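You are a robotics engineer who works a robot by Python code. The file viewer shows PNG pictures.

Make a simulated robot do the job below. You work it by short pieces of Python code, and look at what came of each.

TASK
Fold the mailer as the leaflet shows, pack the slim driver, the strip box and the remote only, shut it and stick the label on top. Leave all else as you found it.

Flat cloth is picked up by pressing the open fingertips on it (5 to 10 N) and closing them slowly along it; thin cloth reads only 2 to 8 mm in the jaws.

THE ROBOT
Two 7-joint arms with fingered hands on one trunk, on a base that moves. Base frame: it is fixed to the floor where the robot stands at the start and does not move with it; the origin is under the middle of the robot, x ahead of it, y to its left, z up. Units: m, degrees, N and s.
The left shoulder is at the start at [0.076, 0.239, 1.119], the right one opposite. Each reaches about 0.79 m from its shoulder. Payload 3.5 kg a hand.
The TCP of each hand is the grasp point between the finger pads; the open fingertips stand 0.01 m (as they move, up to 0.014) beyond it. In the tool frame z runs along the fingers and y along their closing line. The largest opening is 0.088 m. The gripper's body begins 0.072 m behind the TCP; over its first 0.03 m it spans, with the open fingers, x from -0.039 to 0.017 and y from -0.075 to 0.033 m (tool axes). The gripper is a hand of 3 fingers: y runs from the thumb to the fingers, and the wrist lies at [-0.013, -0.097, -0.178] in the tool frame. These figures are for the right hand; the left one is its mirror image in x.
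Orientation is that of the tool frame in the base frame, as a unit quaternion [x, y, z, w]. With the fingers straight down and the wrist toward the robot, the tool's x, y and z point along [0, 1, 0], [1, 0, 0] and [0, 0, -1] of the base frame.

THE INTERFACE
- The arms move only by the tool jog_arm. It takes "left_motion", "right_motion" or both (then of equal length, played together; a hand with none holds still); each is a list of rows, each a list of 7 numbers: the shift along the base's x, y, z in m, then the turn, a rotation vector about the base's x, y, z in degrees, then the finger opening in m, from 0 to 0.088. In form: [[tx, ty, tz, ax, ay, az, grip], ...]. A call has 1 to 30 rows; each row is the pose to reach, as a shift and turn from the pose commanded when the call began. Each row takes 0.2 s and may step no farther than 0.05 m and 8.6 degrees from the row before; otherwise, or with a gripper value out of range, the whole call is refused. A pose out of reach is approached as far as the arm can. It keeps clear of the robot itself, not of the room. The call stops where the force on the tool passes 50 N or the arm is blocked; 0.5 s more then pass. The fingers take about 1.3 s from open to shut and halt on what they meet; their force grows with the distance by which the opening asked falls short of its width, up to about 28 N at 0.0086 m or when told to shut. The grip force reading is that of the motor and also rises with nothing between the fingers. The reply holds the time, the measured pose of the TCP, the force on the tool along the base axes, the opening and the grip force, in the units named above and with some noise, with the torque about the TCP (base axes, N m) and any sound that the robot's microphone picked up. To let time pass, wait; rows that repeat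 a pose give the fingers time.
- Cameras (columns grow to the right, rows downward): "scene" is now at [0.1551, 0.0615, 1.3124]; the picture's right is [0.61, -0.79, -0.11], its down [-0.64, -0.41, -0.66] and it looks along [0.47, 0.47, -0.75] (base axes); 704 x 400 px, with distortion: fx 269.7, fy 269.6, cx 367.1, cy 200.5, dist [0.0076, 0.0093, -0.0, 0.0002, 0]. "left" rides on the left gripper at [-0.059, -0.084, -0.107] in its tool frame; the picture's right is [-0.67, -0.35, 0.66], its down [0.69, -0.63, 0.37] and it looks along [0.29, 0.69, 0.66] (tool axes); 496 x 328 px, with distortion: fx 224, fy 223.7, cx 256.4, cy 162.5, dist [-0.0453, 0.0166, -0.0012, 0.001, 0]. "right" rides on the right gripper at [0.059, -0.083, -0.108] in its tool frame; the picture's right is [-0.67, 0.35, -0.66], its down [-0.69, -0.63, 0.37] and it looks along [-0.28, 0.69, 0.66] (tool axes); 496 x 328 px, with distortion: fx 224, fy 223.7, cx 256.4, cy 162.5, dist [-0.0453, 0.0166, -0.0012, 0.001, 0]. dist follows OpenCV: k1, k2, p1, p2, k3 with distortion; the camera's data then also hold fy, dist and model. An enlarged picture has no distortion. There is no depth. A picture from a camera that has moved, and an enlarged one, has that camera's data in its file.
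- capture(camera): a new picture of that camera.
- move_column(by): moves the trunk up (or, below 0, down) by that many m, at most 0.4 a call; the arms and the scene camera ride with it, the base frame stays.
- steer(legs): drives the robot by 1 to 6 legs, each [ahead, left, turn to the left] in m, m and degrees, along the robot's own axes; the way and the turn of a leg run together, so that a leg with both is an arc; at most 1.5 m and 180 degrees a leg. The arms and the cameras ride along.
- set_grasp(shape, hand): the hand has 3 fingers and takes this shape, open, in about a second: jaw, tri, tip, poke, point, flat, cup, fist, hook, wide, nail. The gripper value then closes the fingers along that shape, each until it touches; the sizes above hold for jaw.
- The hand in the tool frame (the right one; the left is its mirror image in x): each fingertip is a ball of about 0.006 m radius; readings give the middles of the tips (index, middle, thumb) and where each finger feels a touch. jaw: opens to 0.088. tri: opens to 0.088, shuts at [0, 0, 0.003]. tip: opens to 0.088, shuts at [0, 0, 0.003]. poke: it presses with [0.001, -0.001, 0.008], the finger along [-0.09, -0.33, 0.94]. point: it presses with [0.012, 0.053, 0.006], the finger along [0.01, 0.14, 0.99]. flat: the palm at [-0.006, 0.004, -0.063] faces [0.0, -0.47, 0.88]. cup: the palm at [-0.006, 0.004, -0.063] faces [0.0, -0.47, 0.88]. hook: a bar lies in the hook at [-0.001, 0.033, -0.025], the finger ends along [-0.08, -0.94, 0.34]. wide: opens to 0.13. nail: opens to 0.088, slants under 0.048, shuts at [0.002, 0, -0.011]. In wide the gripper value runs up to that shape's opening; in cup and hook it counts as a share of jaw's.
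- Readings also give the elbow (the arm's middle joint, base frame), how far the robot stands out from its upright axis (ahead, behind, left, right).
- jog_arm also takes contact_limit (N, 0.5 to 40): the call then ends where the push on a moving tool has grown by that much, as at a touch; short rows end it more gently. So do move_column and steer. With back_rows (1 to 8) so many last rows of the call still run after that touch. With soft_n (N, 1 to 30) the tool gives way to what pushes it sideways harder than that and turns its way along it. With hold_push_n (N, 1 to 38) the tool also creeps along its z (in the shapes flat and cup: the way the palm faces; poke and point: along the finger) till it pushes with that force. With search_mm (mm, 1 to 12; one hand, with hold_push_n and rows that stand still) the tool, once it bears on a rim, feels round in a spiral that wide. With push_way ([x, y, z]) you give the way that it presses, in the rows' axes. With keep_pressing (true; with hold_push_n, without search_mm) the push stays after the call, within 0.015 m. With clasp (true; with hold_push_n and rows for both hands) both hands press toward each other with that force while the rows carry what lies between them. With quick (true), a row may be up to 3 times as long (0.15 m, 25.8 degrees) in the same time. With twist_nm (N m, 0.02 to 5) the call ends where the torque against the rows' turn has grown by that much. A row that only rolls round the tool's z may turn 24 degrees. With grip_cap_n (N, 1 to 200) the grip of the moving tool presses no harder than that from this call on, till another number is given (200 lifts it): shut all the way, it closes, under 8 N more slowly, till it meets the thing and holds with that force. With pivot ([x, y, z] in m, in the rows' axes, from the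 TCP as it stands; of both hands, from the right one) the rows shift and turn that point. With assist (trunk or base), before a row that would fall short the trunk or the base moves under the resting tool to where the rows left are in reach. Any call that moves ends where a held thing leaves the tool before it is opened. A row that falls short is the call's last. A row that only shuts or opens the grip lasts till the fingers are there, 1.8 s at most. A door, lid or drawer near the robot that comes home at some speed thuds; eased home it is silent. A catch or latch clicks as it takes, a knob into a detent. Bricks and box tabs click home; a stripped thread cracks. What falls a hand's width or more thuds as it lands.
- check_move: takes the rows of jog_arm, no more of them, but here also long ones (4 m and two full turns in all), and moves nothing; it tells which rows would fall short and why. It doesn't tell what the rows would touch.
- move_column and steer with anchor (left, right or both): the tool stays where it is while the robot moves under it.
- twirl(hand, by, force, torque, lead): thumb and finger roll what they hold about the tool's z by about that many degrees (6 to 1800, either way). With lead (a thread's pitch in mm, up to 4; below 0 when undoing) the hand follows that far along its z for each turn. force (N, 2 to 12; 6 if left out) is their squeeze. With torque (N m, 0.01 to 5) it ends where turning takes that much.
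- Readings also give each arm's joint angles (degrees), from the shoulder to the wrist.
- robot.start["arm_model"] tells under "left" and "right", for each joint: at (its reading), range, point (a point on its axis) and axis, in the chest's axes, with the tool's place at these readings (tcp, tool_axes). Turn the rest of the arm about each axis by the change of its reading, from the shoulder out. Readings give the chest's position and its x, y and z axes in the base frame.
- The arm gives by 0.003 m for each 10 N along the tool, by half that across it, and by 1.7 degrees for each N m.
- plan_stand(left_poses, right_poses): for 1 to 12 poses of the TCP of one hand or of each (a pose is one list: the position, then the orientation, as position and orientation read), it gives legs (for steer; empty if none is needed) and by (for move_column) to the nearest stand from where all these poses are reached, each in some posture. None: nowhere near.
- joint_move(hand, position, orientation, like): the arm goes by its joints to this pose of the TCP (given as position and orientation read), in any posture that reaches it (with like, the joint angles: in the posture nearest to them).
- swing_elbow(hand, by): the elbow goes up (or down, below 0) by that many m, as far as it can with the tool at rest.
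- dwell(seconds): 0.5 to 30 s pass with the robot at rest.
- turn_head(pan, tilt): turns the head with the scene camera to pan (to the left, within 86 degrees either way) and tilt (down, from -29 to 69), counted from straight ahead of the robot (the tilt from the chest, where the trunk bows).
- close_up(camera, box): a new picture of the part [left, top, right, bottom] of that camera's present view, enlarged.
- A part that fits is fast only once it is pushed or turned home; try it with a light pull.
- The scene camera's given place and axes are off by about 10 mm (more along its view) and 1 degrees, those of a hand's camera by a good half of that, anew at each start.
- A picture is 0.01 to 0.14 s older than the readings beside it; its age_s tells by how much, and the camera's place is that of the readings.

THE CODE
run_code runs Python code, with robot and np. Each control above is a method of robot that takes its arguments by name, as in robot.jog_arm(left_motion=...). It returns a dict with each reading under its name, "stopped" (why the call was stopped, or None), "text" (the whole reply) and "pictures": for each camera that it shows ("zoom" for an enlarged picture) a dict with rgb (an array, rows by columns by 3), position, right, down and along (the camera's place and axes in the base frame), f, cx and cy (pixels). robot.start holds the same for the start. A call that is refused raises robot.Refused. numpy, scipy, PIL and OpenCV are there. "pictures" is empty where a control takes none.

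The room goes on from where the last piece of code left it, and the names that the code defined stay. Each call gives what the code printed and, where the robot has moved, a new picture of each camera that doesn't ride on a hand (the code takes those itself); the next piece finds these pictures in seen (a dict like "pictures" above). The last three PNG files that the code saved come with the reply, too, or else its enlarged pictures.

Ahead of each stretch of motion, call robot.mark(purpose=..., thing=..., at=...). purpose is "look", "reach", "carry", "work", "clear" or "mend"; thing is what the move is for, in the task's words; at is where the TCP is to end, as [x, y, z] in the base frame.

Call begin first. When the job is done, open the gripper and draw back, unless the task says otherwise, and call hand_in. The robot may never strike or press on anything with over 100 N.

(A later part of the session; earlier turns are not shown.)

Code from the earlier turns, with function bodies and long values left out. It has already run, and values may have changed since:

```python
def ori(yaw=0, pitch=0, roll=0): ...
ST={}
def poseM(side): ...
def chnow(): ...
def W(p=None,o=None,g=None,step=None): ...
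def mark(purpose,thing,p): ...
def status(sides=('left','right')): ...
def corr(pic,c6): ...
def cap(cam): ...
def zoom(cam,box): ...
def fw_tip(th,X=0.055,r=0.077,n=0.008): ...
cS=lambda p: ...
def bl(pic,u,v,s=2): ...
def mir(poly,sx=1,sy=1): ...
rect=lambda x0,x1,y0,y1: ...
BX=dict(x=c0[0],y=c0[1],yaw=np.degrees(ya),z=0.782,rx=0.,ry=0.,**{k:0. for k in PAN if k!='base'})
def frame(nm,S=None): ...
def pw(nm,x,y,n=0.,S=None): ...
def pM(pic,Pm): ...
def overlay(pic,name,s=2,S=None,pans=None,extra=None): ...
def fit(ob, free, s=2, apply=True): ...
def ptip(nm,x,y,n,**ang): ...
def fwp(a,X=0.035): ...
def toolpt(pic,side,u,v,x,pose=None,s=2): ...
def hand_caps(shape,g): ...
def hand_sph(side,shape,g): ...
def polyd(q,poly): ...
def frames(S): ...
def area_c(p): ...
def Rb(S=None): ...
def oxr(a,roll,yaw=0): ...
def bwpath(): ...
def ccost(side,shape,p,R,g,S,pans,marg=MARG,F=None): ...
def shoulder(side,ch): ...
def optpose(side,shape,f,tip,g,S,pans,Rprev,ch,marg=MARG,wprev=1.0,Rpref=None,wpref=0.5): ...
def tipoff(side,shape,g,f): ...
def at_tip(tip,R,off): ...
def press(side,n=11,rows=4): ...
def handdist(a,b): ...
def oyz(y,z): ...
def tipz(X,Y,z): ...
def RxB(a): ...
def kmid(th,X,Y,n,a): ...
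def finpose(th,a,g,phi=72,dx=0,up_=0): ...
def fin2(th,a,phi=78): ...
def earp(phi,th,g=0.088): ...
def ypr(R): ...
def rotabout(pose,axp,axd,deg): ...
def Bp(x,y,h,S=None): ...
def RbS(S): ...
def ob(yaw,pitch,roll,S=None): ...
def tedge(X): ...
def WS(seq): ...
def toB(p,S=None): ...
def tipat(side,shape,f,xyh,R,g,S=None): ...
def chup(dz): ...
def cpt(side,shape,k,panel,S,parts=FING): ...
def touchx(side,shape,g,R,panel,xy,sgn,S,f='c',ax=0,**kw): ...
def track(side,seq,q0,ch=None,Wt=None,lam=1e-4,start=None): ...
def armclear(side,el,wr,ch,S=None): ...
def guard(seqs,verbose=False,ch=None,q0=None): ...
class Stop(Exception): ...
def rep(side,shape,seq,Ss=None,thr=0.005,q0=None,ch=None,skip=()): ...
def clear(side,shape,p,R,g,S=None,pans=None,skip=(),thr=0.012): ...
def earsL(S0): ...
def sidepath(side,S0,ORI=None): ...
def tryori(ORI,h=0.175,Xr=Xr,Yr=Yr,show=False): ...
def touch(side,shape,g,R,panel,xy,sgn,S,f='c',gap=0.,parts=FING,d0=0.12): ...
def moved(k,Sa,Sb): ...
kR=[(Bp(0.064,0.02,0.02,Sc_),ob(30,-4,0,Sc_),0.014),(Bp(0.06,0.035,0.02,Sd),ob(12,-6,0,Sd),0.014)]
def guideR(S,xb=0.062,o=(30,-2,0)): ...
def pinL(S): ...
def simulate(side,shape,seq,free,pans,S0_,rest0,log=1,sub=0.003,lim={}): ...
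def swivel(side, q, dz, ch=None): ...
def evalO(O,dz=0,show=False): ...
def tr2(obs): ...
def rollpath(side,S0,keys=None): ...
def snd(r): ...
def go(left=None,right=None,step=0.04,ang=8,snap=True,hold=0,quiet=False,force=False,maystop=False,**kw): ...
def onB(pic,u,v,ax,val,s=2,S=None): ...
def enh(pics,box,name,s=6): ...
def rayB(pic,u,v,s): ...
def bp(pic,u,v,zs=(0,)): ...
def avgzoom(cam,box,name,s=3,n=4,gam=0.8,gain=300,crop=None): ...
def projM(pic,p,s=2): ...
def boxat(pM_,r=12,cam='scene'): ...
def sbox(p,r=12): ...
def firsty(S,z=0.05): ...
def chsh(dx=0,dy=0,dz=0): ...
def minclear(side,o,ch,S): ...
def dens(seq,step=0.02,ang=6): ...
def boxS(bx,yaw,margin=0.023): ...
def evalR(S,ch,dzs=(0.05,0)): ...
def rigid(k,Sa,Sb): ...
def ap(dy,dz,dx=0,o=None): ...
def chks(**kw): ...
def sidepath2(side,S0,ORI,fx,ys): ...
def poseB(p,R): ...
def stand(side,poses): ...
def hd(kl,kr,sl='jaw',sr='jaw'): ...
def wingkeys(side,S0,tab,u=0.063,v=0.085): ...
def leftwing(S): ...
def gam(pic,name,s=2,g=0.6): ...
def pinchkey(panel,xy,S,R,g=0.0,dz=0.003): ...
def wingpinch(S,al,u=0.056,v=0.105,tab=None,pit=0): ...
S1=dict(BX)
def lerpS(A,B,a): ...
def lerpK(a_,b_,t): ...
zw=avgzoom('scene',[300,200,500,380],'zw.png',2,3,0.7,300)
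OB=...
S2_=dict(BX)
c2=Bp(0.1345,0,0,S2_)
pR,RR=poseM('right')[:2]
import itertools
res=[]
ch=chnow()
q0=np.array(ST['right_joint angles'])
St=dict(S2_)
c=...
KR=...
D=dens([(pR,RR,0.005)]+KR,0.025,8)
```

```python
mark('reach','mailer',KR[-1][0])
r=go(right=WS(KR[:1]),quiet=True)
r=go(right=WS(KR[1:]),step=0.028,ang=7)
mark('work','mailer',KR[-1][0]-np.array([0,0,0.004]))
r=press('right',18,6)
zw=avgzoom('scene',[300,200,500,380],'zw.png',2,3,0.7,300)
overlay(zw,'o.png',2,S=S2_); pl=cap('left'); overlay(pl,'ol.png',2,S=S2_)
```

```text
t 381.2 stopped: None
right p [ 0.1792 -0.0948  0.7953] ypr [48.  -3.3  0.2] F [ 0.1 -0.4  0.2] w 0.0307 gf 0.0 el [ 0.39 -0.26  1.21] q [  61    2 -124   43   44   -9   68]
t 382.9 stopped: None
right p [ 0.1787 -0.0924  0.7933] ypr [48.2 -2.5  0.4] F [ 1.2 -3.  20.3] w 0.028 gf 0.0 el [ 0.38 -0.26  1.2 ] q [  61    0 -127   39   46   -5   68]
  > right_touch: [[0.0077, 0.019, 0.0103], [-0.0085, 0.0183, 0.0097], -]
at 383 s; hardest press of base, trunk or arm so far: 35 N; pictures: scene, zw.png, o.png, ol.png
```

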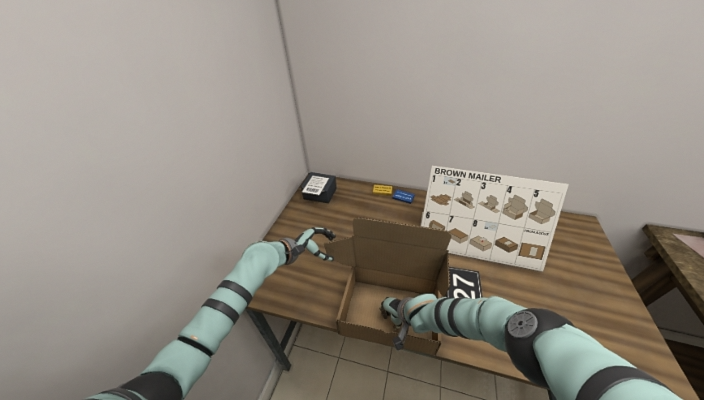

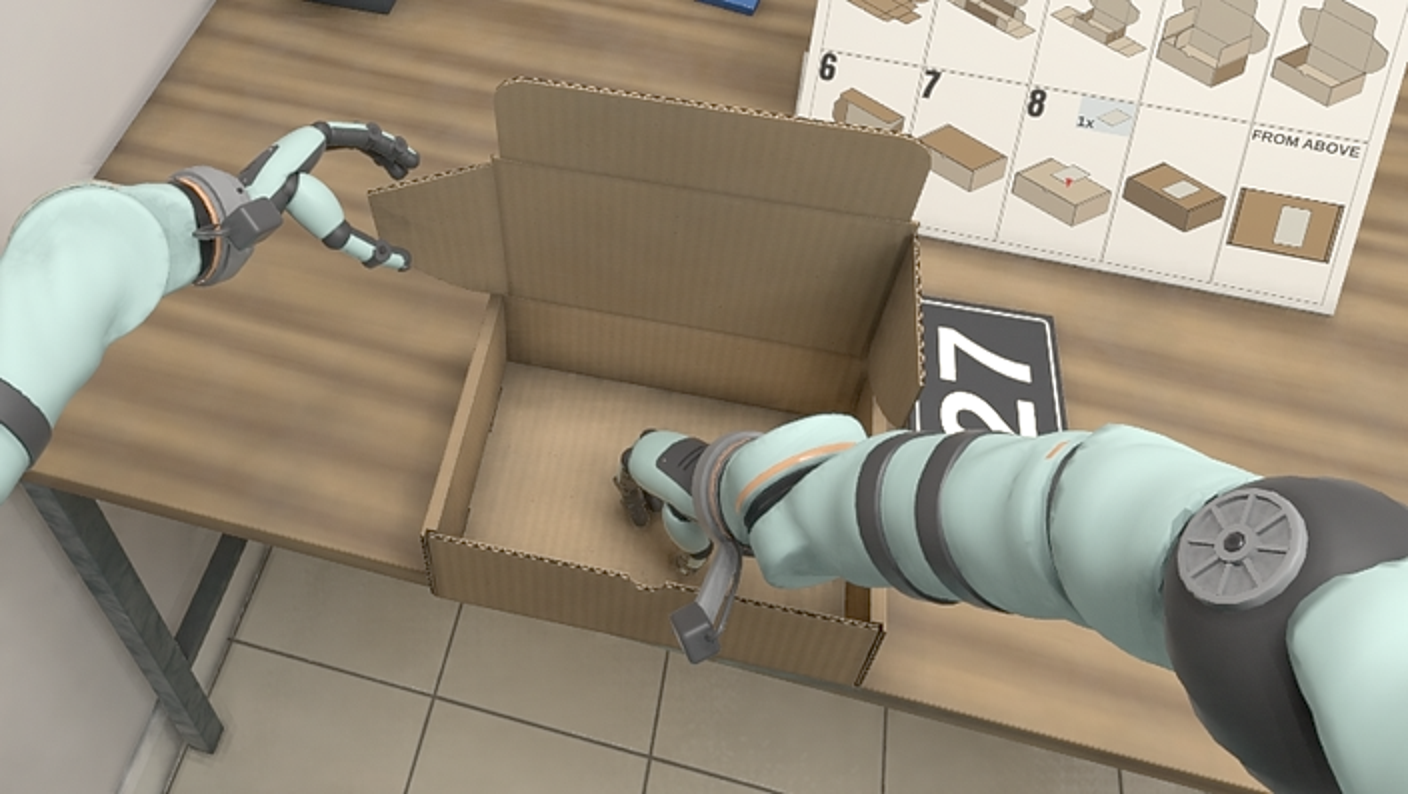

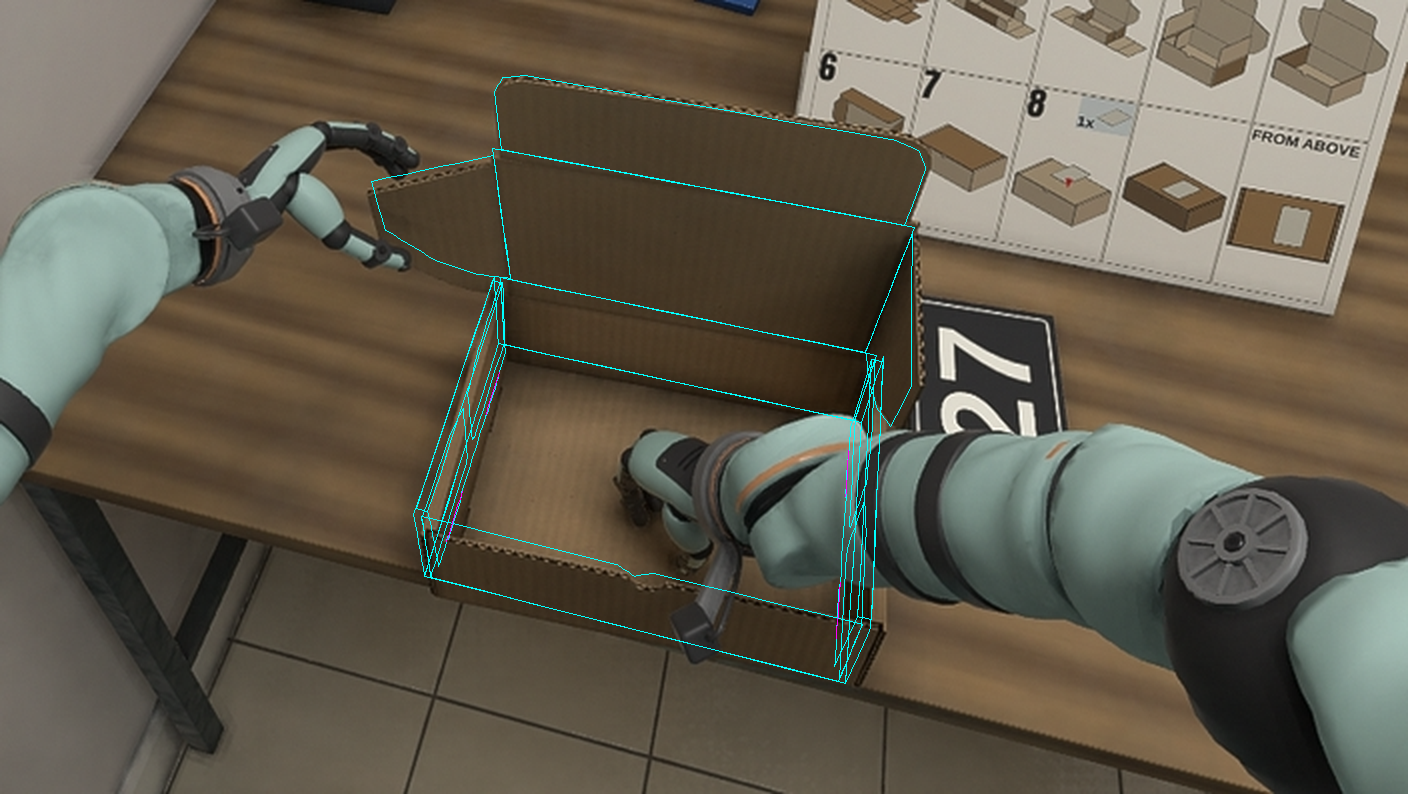

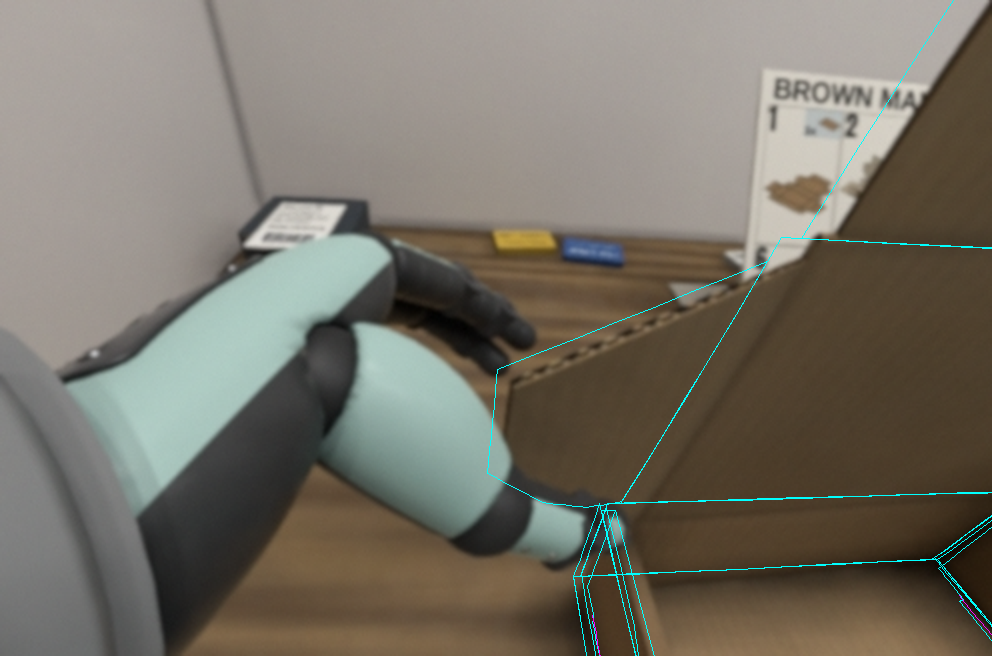

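```python
BX.update(S2_)
OB=[(zw,'fw',(-0.13,-0.1735),(432,534)),(zw,'fw',(0.13,-0.1735),(879,624)),(zw,'fw',(-0.011,-0.1735),(629,578)),(zw,'fw',(0.011,-0.1735),(667,587)),
(zw,'base',(-0.1345,-0.0878),(431,592)),(zw,'base',(0.1345,-0.0878),(856,684)),(zw,'tuck',(-0.117,0.343),(502,160)),(zw,'tuck',(0.117,0.343),(909,222)),
(zw,'wL',(-0.2,0.309),(371,193)),(zw,'wR',(0.2,0.309),(922,387)),(zw,'wR',(0.2,0.248),(897,428)),(zw,'base',(-0.1253,0.0865),(507,360)),(zw,'bw',(-0.1227,0.174),(509,296)),
(pl,'wL',(-0.2,0.309),(511,381)),(pl,'wL',(-0.1227,0.335),(803,257)),(pl,'bw',(-0.1227,0.174),(641,523))]
fit(OB,['x','y','yaw','lid','wL','wR'])
overlay(pl,'ol.png',2)
U,V=0.057,0.102
def wk(th,lam,yaw,pit=5,roll=-50,g=0.0):
    S_=dict(BX); S_['wL']=th; S_['lid']=lam
    return pinchkey('wL',(-(0.1227+U),0.174+V),S_,ob(yaw,pit,roll,BX),g),S_
PK=[wk(BX['wL'],BX['lid'],11),wk(28,3,16),wk(45,2,22),wk(62,1,28)]
rep('left','jaw',[k for k,s in PK],[s for k,s in PK],thr=0.006)
PS=[]
for th,lam,yaw,pit,roll,g,u,v in [(66,2,27,7,-50,0.04,0.060,0.098),(82,2,24,11,-48,0.05,0.062,0.094),(100,-1,20,16,-46,0.05,0.062,0.09),(118,-5,15,22,-44,0.05,0.062,0.086),(134,-8,10,28,-42,0.05,0.062,0.084)]:
    S_=dict(BX); S_['wL']=th; S_['lid']=lam
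    k=touch('left','jaw',g,ob(yaw,pit,roll,BX),'wL',(-(0.1227+u),0.174+v),-1,S_,f='f',parts=('itip','index','mid','mtip'),d0=0.03); PS.append((k,S_))
rep('left','jaw',[k for k,s in PK+PS],[s for k,s in PK+PS],thr=0.012)
```

```text
{'x': 0.1743, 'y': -0.0695, 'yaw': 1.3739, 'lid': 7.72, 'wL': 11.2141, 'wR': 84.4434} res mm [-1.1  1.3 -0.5  2.7  0.1 -0.6  0.  -1.4  1.1  2.5  3.   1.9  0.3  0.4
  0.3  1.5 -0.2 -1.2 -0.9 -1.7  1.2 -0.8  1.4 -0.3  0.4 -3.  -0.6  1.8
 -2.9  6.2 -6.6 -1.5]
0 [-0.008 -0.011  0.97 ] g0.000 [ 11  20  -6  80  68 -42  29]  el [-0.13 -0.44  1.1 ] itip/wL:-1.7 mtip/wL:-3.1 ttip/wL:-1.3 
1 [-0.002 -0.019  0.971] g0.000 [  8  17  -4  86  56 -41  38]  el [-0.12 -0.45  1.09] itip/wL:-2.7 thumb/wL:5.7 mtip/wL:-1.4 ttip/wL:-1.4 
2 [ 0.008 -0.031  0.971] g0.000 [  4   9  -1  91  43 -42  46]  el [-0.08 -0.48  1.07] itip/wL:-3.7 thumb/wL:2.4 mtip/wL:-0.4 ttip/wL:-1.7 
3 [ 0.022 -0.039  0.971] g0.000 [  1   1   1  95  30 -42  51]  el [-0.04 -0.49  1.07] itip/wL:-4.7 thumb/wL:-1.2 mtip/wL:0.2 ttip/wL:-2.2 
0 [-0.008 -0.011  0.97 ] g0.000 [ 11  20  -6  80  68 -42  29]  el [-0.13 -0.44  1.1 ] mid/wL:8.2 itip/wL:-1.7 thumb/wL:7.7 mtip/wL:-3.1 ttip/wL:-1.3 index/wL:9.6 
1 [-0.002 -0.019  0.971] g0.000 [  8  17  -4  86  56 -41  38]  el [-0.12 -0.45  1.09] mid/wL:11.2 itip/wL:-2.7 thumb/wL:5.7 mtip/wL:-1.4 ttip/wL:-1.4 index/wL:9.8 
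2 [ 0.008 -0.031  0.971] g0.000 [  4   9  -1  91  43 -42  46]  el [-0.08 -0.48  1.07] itip/wL:-3.7 thumb/wL:2.4 mtip/wL:-0.4 ttip/wL:-1.7 index/wL:9.9 
3 [ 0.022 -0.039  0.971] g0.000 [  1   1   1  95  30 -42  51]  el [-0.04 -0.49  1.07] itip/wL:-4.7 thumb/wL:-1.2 mtip/wL:0.2 ttip/wL:-2.2 index/wL:9.4 
4 [ 0.03  -0.061  0.966] g0.040 [ -4  -1   0  98  27 -40  49]  el [-0.03 -0.52  1.07] itip/wL:0.0 mtip/wL:5.5 index/wL:11.8 
5 [ 0.047 -0.074  0.96 ] g0.050 [ -7  -5  -2  99  21 -36  47]  el [-0.01 -0.53  1.07] itip/wL:0.0 mtip/wL:7.9 index/wL:11.6 
6 [ 0.065 -0.072  0.957] g0.050 [ -7  -8  -3  98  15 -31  44]  el [ 0.01 -0.53  1.07] itip/wL:0.0 mtip/wL:9.5 index/wL:11.2 
7 [ 0.084 -0.063  0.954] g0.050 [ -6 -10  -4  94   8 -24  41]  el [ 0.02 -0.53  1.07] itip/wL:0.0 mtip/wL:9.4 index/wL:10.4 
8 [ 0.1   -0.05   0.951] g0.050 [ -4 -11  -5  89   3 -17  38]  el [ 0.03 -0.51  1.07] itip/wL:0.0 mtip/wL:7.7 index/wL:9.5
at 383 s; hardest press of base, trunk or arm so far: 35 N; pictures: ol.png
```

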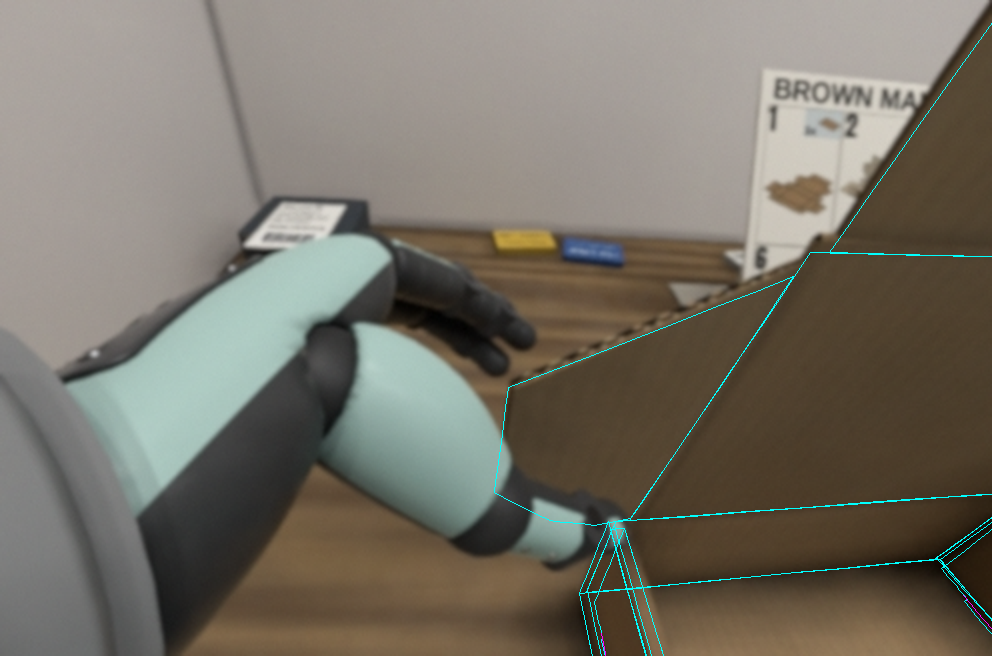

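```python
PK=[wk(BX['wL'],BX['lid'],12),wk(28,4,18),wk(45,3,26),wk(62,2,34)]
k0=PK[0][0]
mark('reach','mailer wing',k0[0])
r=go(left=[W(k0[0],k0[1],0.03)],quiet=True,grip_cap_n=9)
r=go(left=[W(k0[0],k0[1],0.0)],grip_cap_n=9)
mark('work','mailer wing',PK[-1][0][0])
r=go(left=WS([k for k,s in PK[1:]]),step=0.008,ang=4,contact_limit=10,maystop=True)
status(['right'])
zw=avgzoom('scene',[300,200,500,380],'zw.png',2,3,0.7,300)
overlay(zw,'o.png',2,S=PK[-1][1]); pl=cap('left'); overlay(pl,'ol.png',2,S=PK[-1][1])
```

```text
t 386.9 stopped: None
left p [-0.0059 -0.0115  0.969 ] ypr [ 13.4   5.1 -50.4] F [ 0.6 -0.5  0.3] w 0.001 gf 9.5 el [-0.13 -0.44  1.09] q [ 10  20  -6  82  66 -41  30]
  > left_touch: [[-0.0038, -0.0004, 0.003], [0.0087, 0.0, 0.0033], [-0.0002, -0.0036, 0.0021]]
  > right_touch: [[0.0077, 0.0228, 0.0094], [-0.0074, 0.0201, 0.0099], -]
t 389.2 stopped: None
left p [ 0.0215 -0.0398  0.968 ] ypr [ 35.7   5.1 -50.4] F [-4.  -0.2  0. ] w 0.0008 gf 9.1 el [-0.02 -0.5   1.07] q [ -1  -2   0  97  17 -40  61]
  > left_touch: [[-0.0057, 0.0016, 0.0039], [0.0081, -0.002, 0.0045], [0.0004, -0.0041, 0.0007]]
  > right_touch: [[0.0075, 0.0214, 0.0105], [-0.0079, 0.02, 0.0103], -]
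t 389.2 stopped: None
right p [ 0.1787 -0.093   0.795 ] ypr [48.  -2.6  0.4] F [ 0.7 -1.6 19.5] w 0.0295 gf 0.1 el [ 0.38 -0.26  1.2 ] q [  61    0 -127   39   46   -6   67]
  > left_touch: [[-0.0057, 0.0016, 0.0039], [0.0081, -0.002, 0.0045], [0.0004, -0.0041, 0.0007]]
  > right_touch: [[0.0075, 0.0214, 0.0105], [-0.0079, 0.02, 0.0103], -]
at 389 s; hardest press of base, trunk or arm so far: 35 N; pictures: scene, zw.png, o.png, ol.png
```

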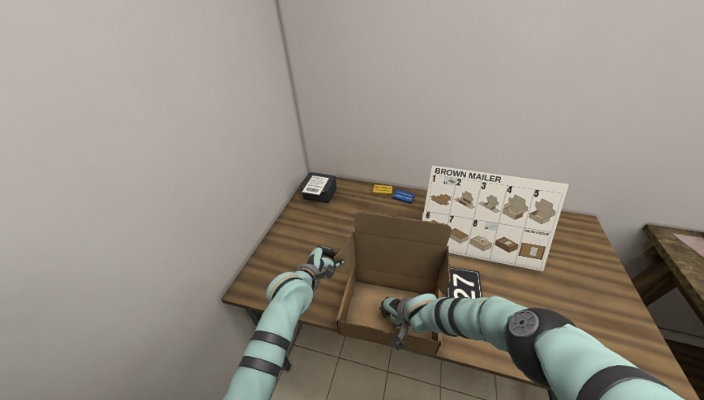

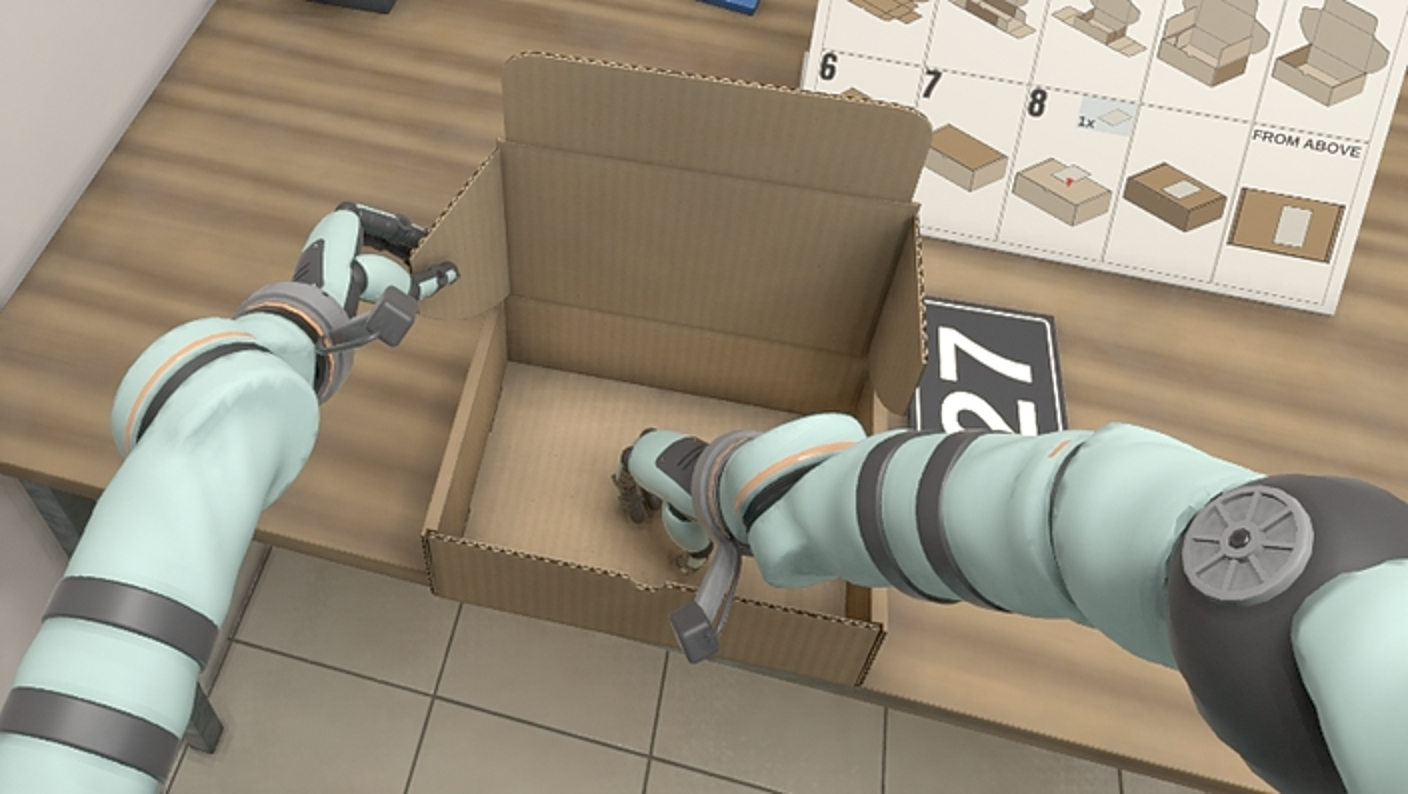

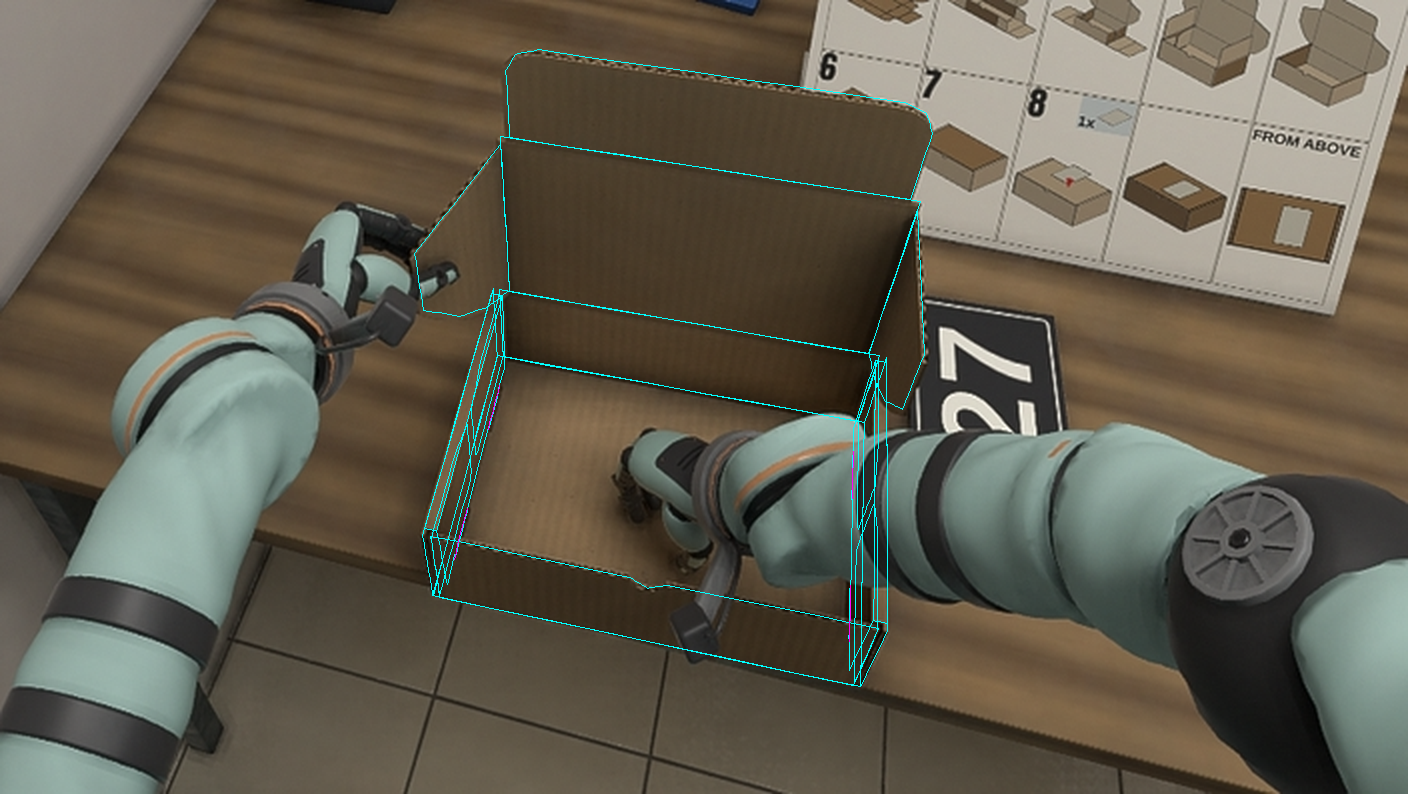

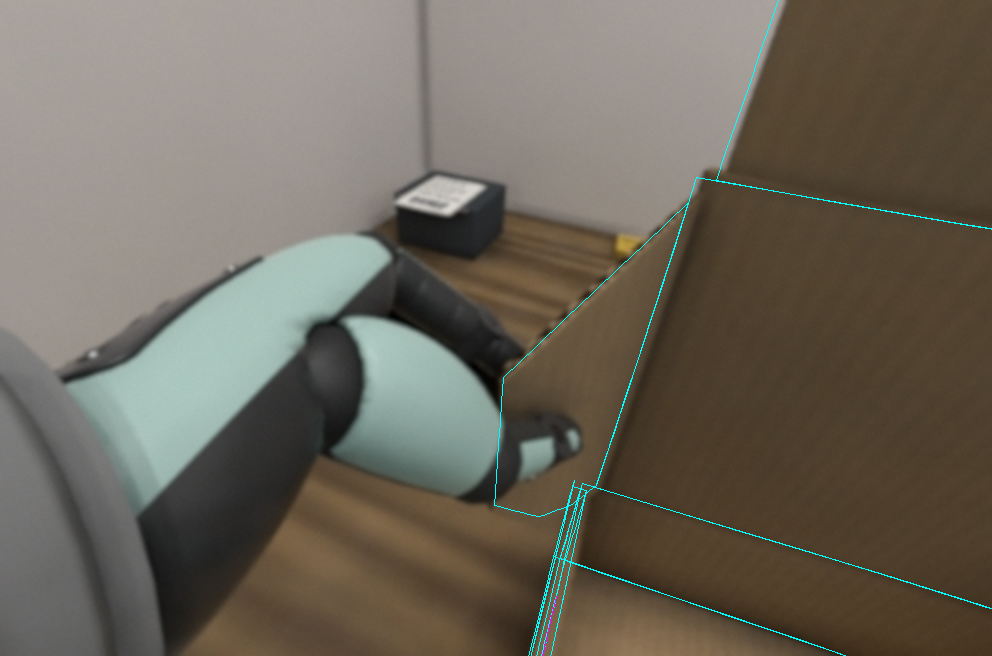

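```python
BX.update(PK[-1][1])
PS=[]
for th,lam,yaw,pit,roll,g,u,v in [(68,2,33,6,-50,0.02,0.058,0.101),(76,2,31,8,-49,0.04,0.060,0.098),(88,1,28,11,-48,0.05,0.062,0.094),(104,-1,24,16,-46,0.05,0.062,0.09),(122,-5,19,22,-44,0.05,0.063,0.086),(139,-9,14,28,-42,0.05,0.063,0.084)]:
    S_=dict(BX); S_['wL']=th; S_['lid']=lam
    k=touch('left','jaw',g,ob(yaw,pit,roll,BX),'wL',(-(0.1227+u),0.174+v),-1,S_,f='f',parts=('itip','index','mid','mtip'),d0=0.03); PS.append((k,S_))
rep('left','jaw',[k for k,s in PS],[s for k,s in PS],thr=0.008)
kR=(poseM('right')[0],poseM('right')[1],0.03); print([round(hd(k,kR),3) for k,s in PS]); print(chks(left=WS([k for k,s in PS])))
mark('work','mailer wing',PS[-1][0][0])
r=go(left=WS([k for k,s in PS[:4]]),step=0.008,ang=4,contact_limit=10,maystop=True)
zw=avgzoom('scene',[300,200,500,380],'zw.png',2,3,0.7,300)
overlay(zw,'o.png',2,S=PS[3][1]); pl=cap('left'); overlay(pl,'ol.png',2,S=PS[3][1])
```

```text
0 [ 0.029 -0.052  0.97 ] g0.020 [ -3  -3  -1  98  16 -39  60]  el [-0.02 -0.51  1.07] itip/wL:0.0 mtip/wL:5.0 
1 [ 0.041 -0.065  0.965] g0.040 [ -6  -5  -3  99  13 -37  59]  el [-0.01 -0.52  1.07] itip/wL:0.0 mtip/wL:6.4 
2 [ 0.055 -0.073  0.961] g0.050 [ -7  -6  -4  99   9 -34  57]  el [ 0.   -0.53  1.07] itip/wL:0.0 
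3 [ 0.072 -0.071  0.957] g0.050 [ -8 -10  -5  97   2 -29  55]  el [ 0.02 -0.53  1.07] itip/wL:0.0 
4 [ 0.091 -0.061  0.954] g0.050 [ -6 -13  -5  93  -6 -23  53]  el [ 0.04 -0.53  1.08] itip/wL:0.0 
5 [ 0.107 -0.045  0.952] g0.050 [ -4 -16  -3  87 -14 -15  50]  el [ 0.05 -0.51  1.08] itip/wL:0.0 mtip/wL:7.4 
Traceback (most recent call last):
  File "code276", line 7, in <module>
    kR=(poseM('right')[0],poseM('right')[1],0.03); print([round(hd(k,kR),3) for k,s in PS]); print(chks(left=WS([k for k,s in PS])))
                                                          ~~~~~^^^^^^^^^^^^
TypeError: type tuple doesn't define __round__ method
at 389 s; hardest press of base, trunk or arm so far: 35 N; pictures: none, as the robot has not moved
```

```python
print([hd(k,kR) for k,s in PS]); print(chks(left=WS([k for k,s in PS])))
assert min(hd(k,kR)[0] for k,s in PS)>0.015
mark('work','mailer wing',PS[-1][0][0])
r=go(left=WS([k for k,s in PS[:4]]),step=0.008,ang=4,contact_limit=10,maystop=True)
zw=avgzoom('scene',[300,200,500,380],'zw.png',2,3,0.7,300)
overlay(zw,'o.png',2,S=PS[3][1]); pl=cap('left'); overlay(pl,'ol.png',2,S=PS[3][1])
```

```text
[(np.float64(0.136), 'ttip', 'palm'), (np.float64(0.118), 'ttip', 'palm'), (np.float64(0.103), 'ttip', 'palm'), (np.float64(0.088), 'ttip', 'palm'), (np.float64(0.067), 'cam', 'wrist'), (np.float64(0.042), 'cam', 'wrist')]
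every row is in reach
t 392.3 stopped: None
left p [ 0.0719 -0.0719  0.9564] ypr [ 25.8  16.1 -46.4] F [-2.3 -0.2  0.9] w 0.0499 gf 0.1 el [-0.03 -0.53  1.07] q [ -6   1 -15  98 -12 -32  83]
  > left_touch: [[-0.0086, 0.0335, 0.0096], -, -]
  > right_touch: [[0.0077, 0.0212, 0.01], [-0.008, 0.0204, 0.0103], -]
at 392 s; hardest press of base, trunk or arm so far: 35 N; pictures: scene, zw.png, o.png, ol.png
```

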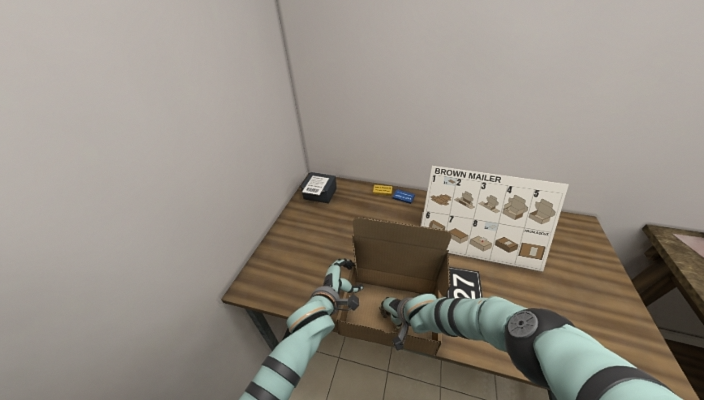

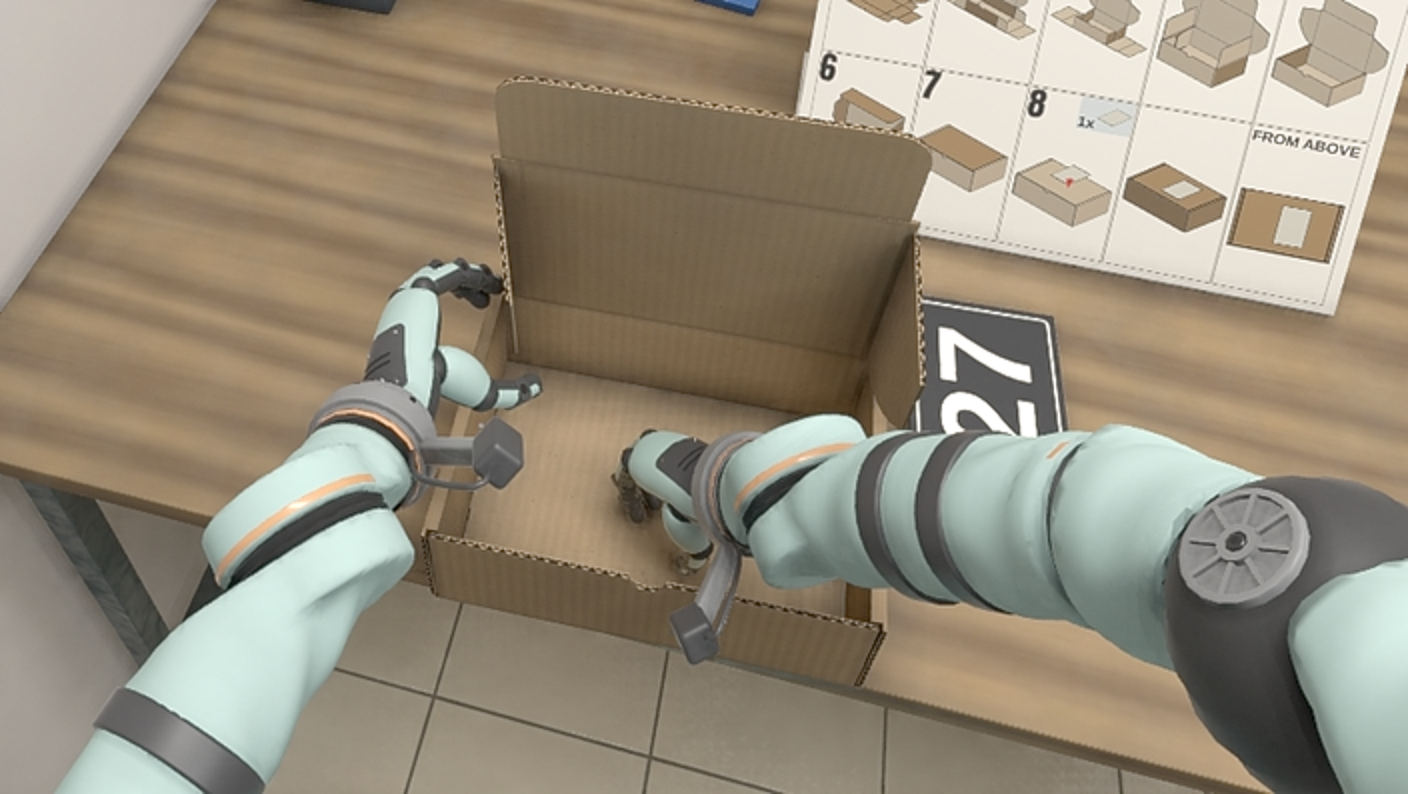

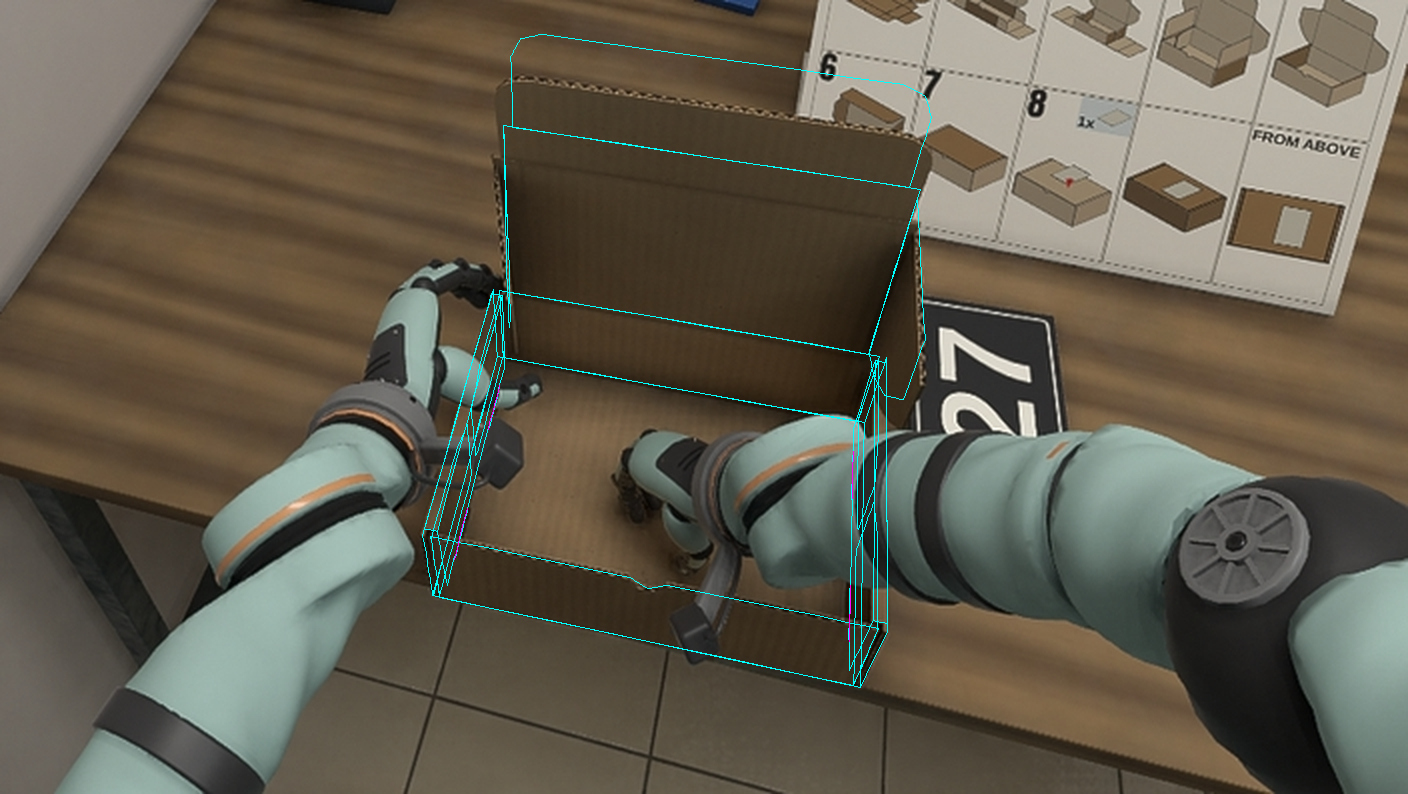

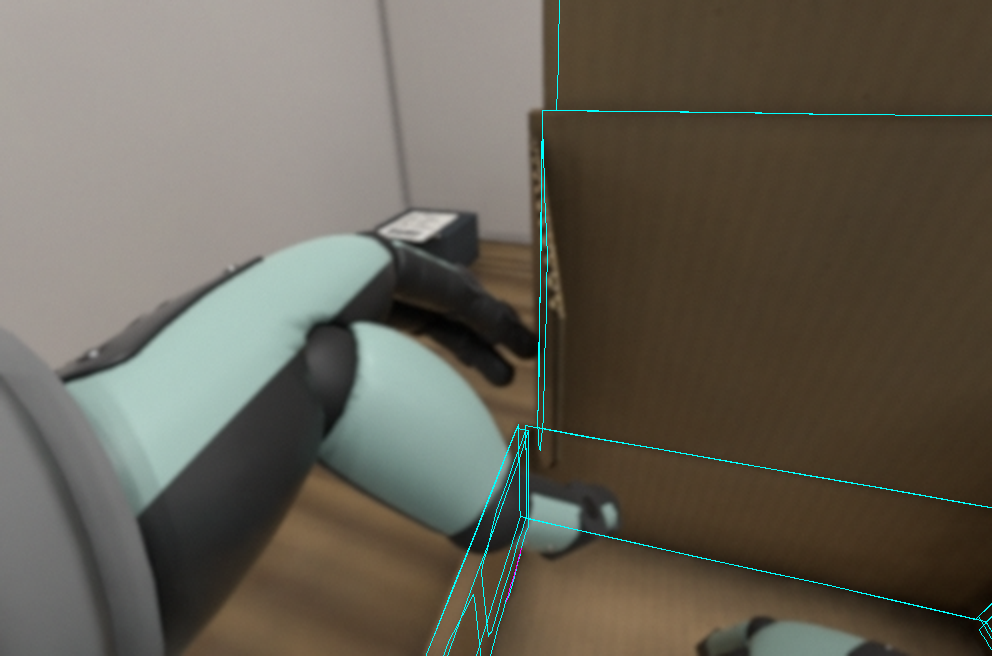

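```python
PS2=[]
for th,lam,yaw,pit,roll,g,u,v in [(122,1,19,22,-44,0.05,0.058,0.088),(139,-4,14,28,-42,0.05,0.060,0.086)]:
    S_=dict(BX); S_['wL']=th; S_['lid']=lam
    k=touch('left','jaw',g,ob(yaw,pit,roll,BX),'wL',(-(0.1227+u),0.174+v),-1,S_,f='f',parts=('itip','index','mid','mtip'),d0=0.03); PS2.append((k,S_))
print([k[0] for k,s in PS2])
mark('work','mailer wing',PS2[-1][0][0])
r=go(left=WS([k for k,s in PS2]),step=0.008,ang=4,contact_limit=10,maystop=True)
zw=avgzoom('scene',[300,200,500,380],'zw.png',2,3,0.7,300)
overlay(zw,'o.png',2,S=PS2[-1][1]); pl=cap('left'); overlay(pl,'ol.png',2,S=PS2[-1][1])
```

```text
[array([ 0.0881, -0.0666,  0.9504]), array([ 0.1046, -0.0507,  0.95  ])]
t 394.4 stopped: None
left p [ 0.1045 -0.0503  0.9485] ypr [ 15.2  28.2 -42.5] F [-3.  -1.1 -0.1] w 0.0496 gf 0.1 el [ 0.   -0.51  1.07] q [ -4  -5 -14  88 -36 -21  88]
  > left_touch: [[-0.0089, 0.0321, 0.0098], -, -]
  > right_touch: [[0.0079, 0.0224, 0.0091], [-0.0091, 0.019, 0.0094], -]
at 394 s; hardest press of base, trunk or arm so far: 35 N; pictures: scene, zw.png, o.png, ol.png
```

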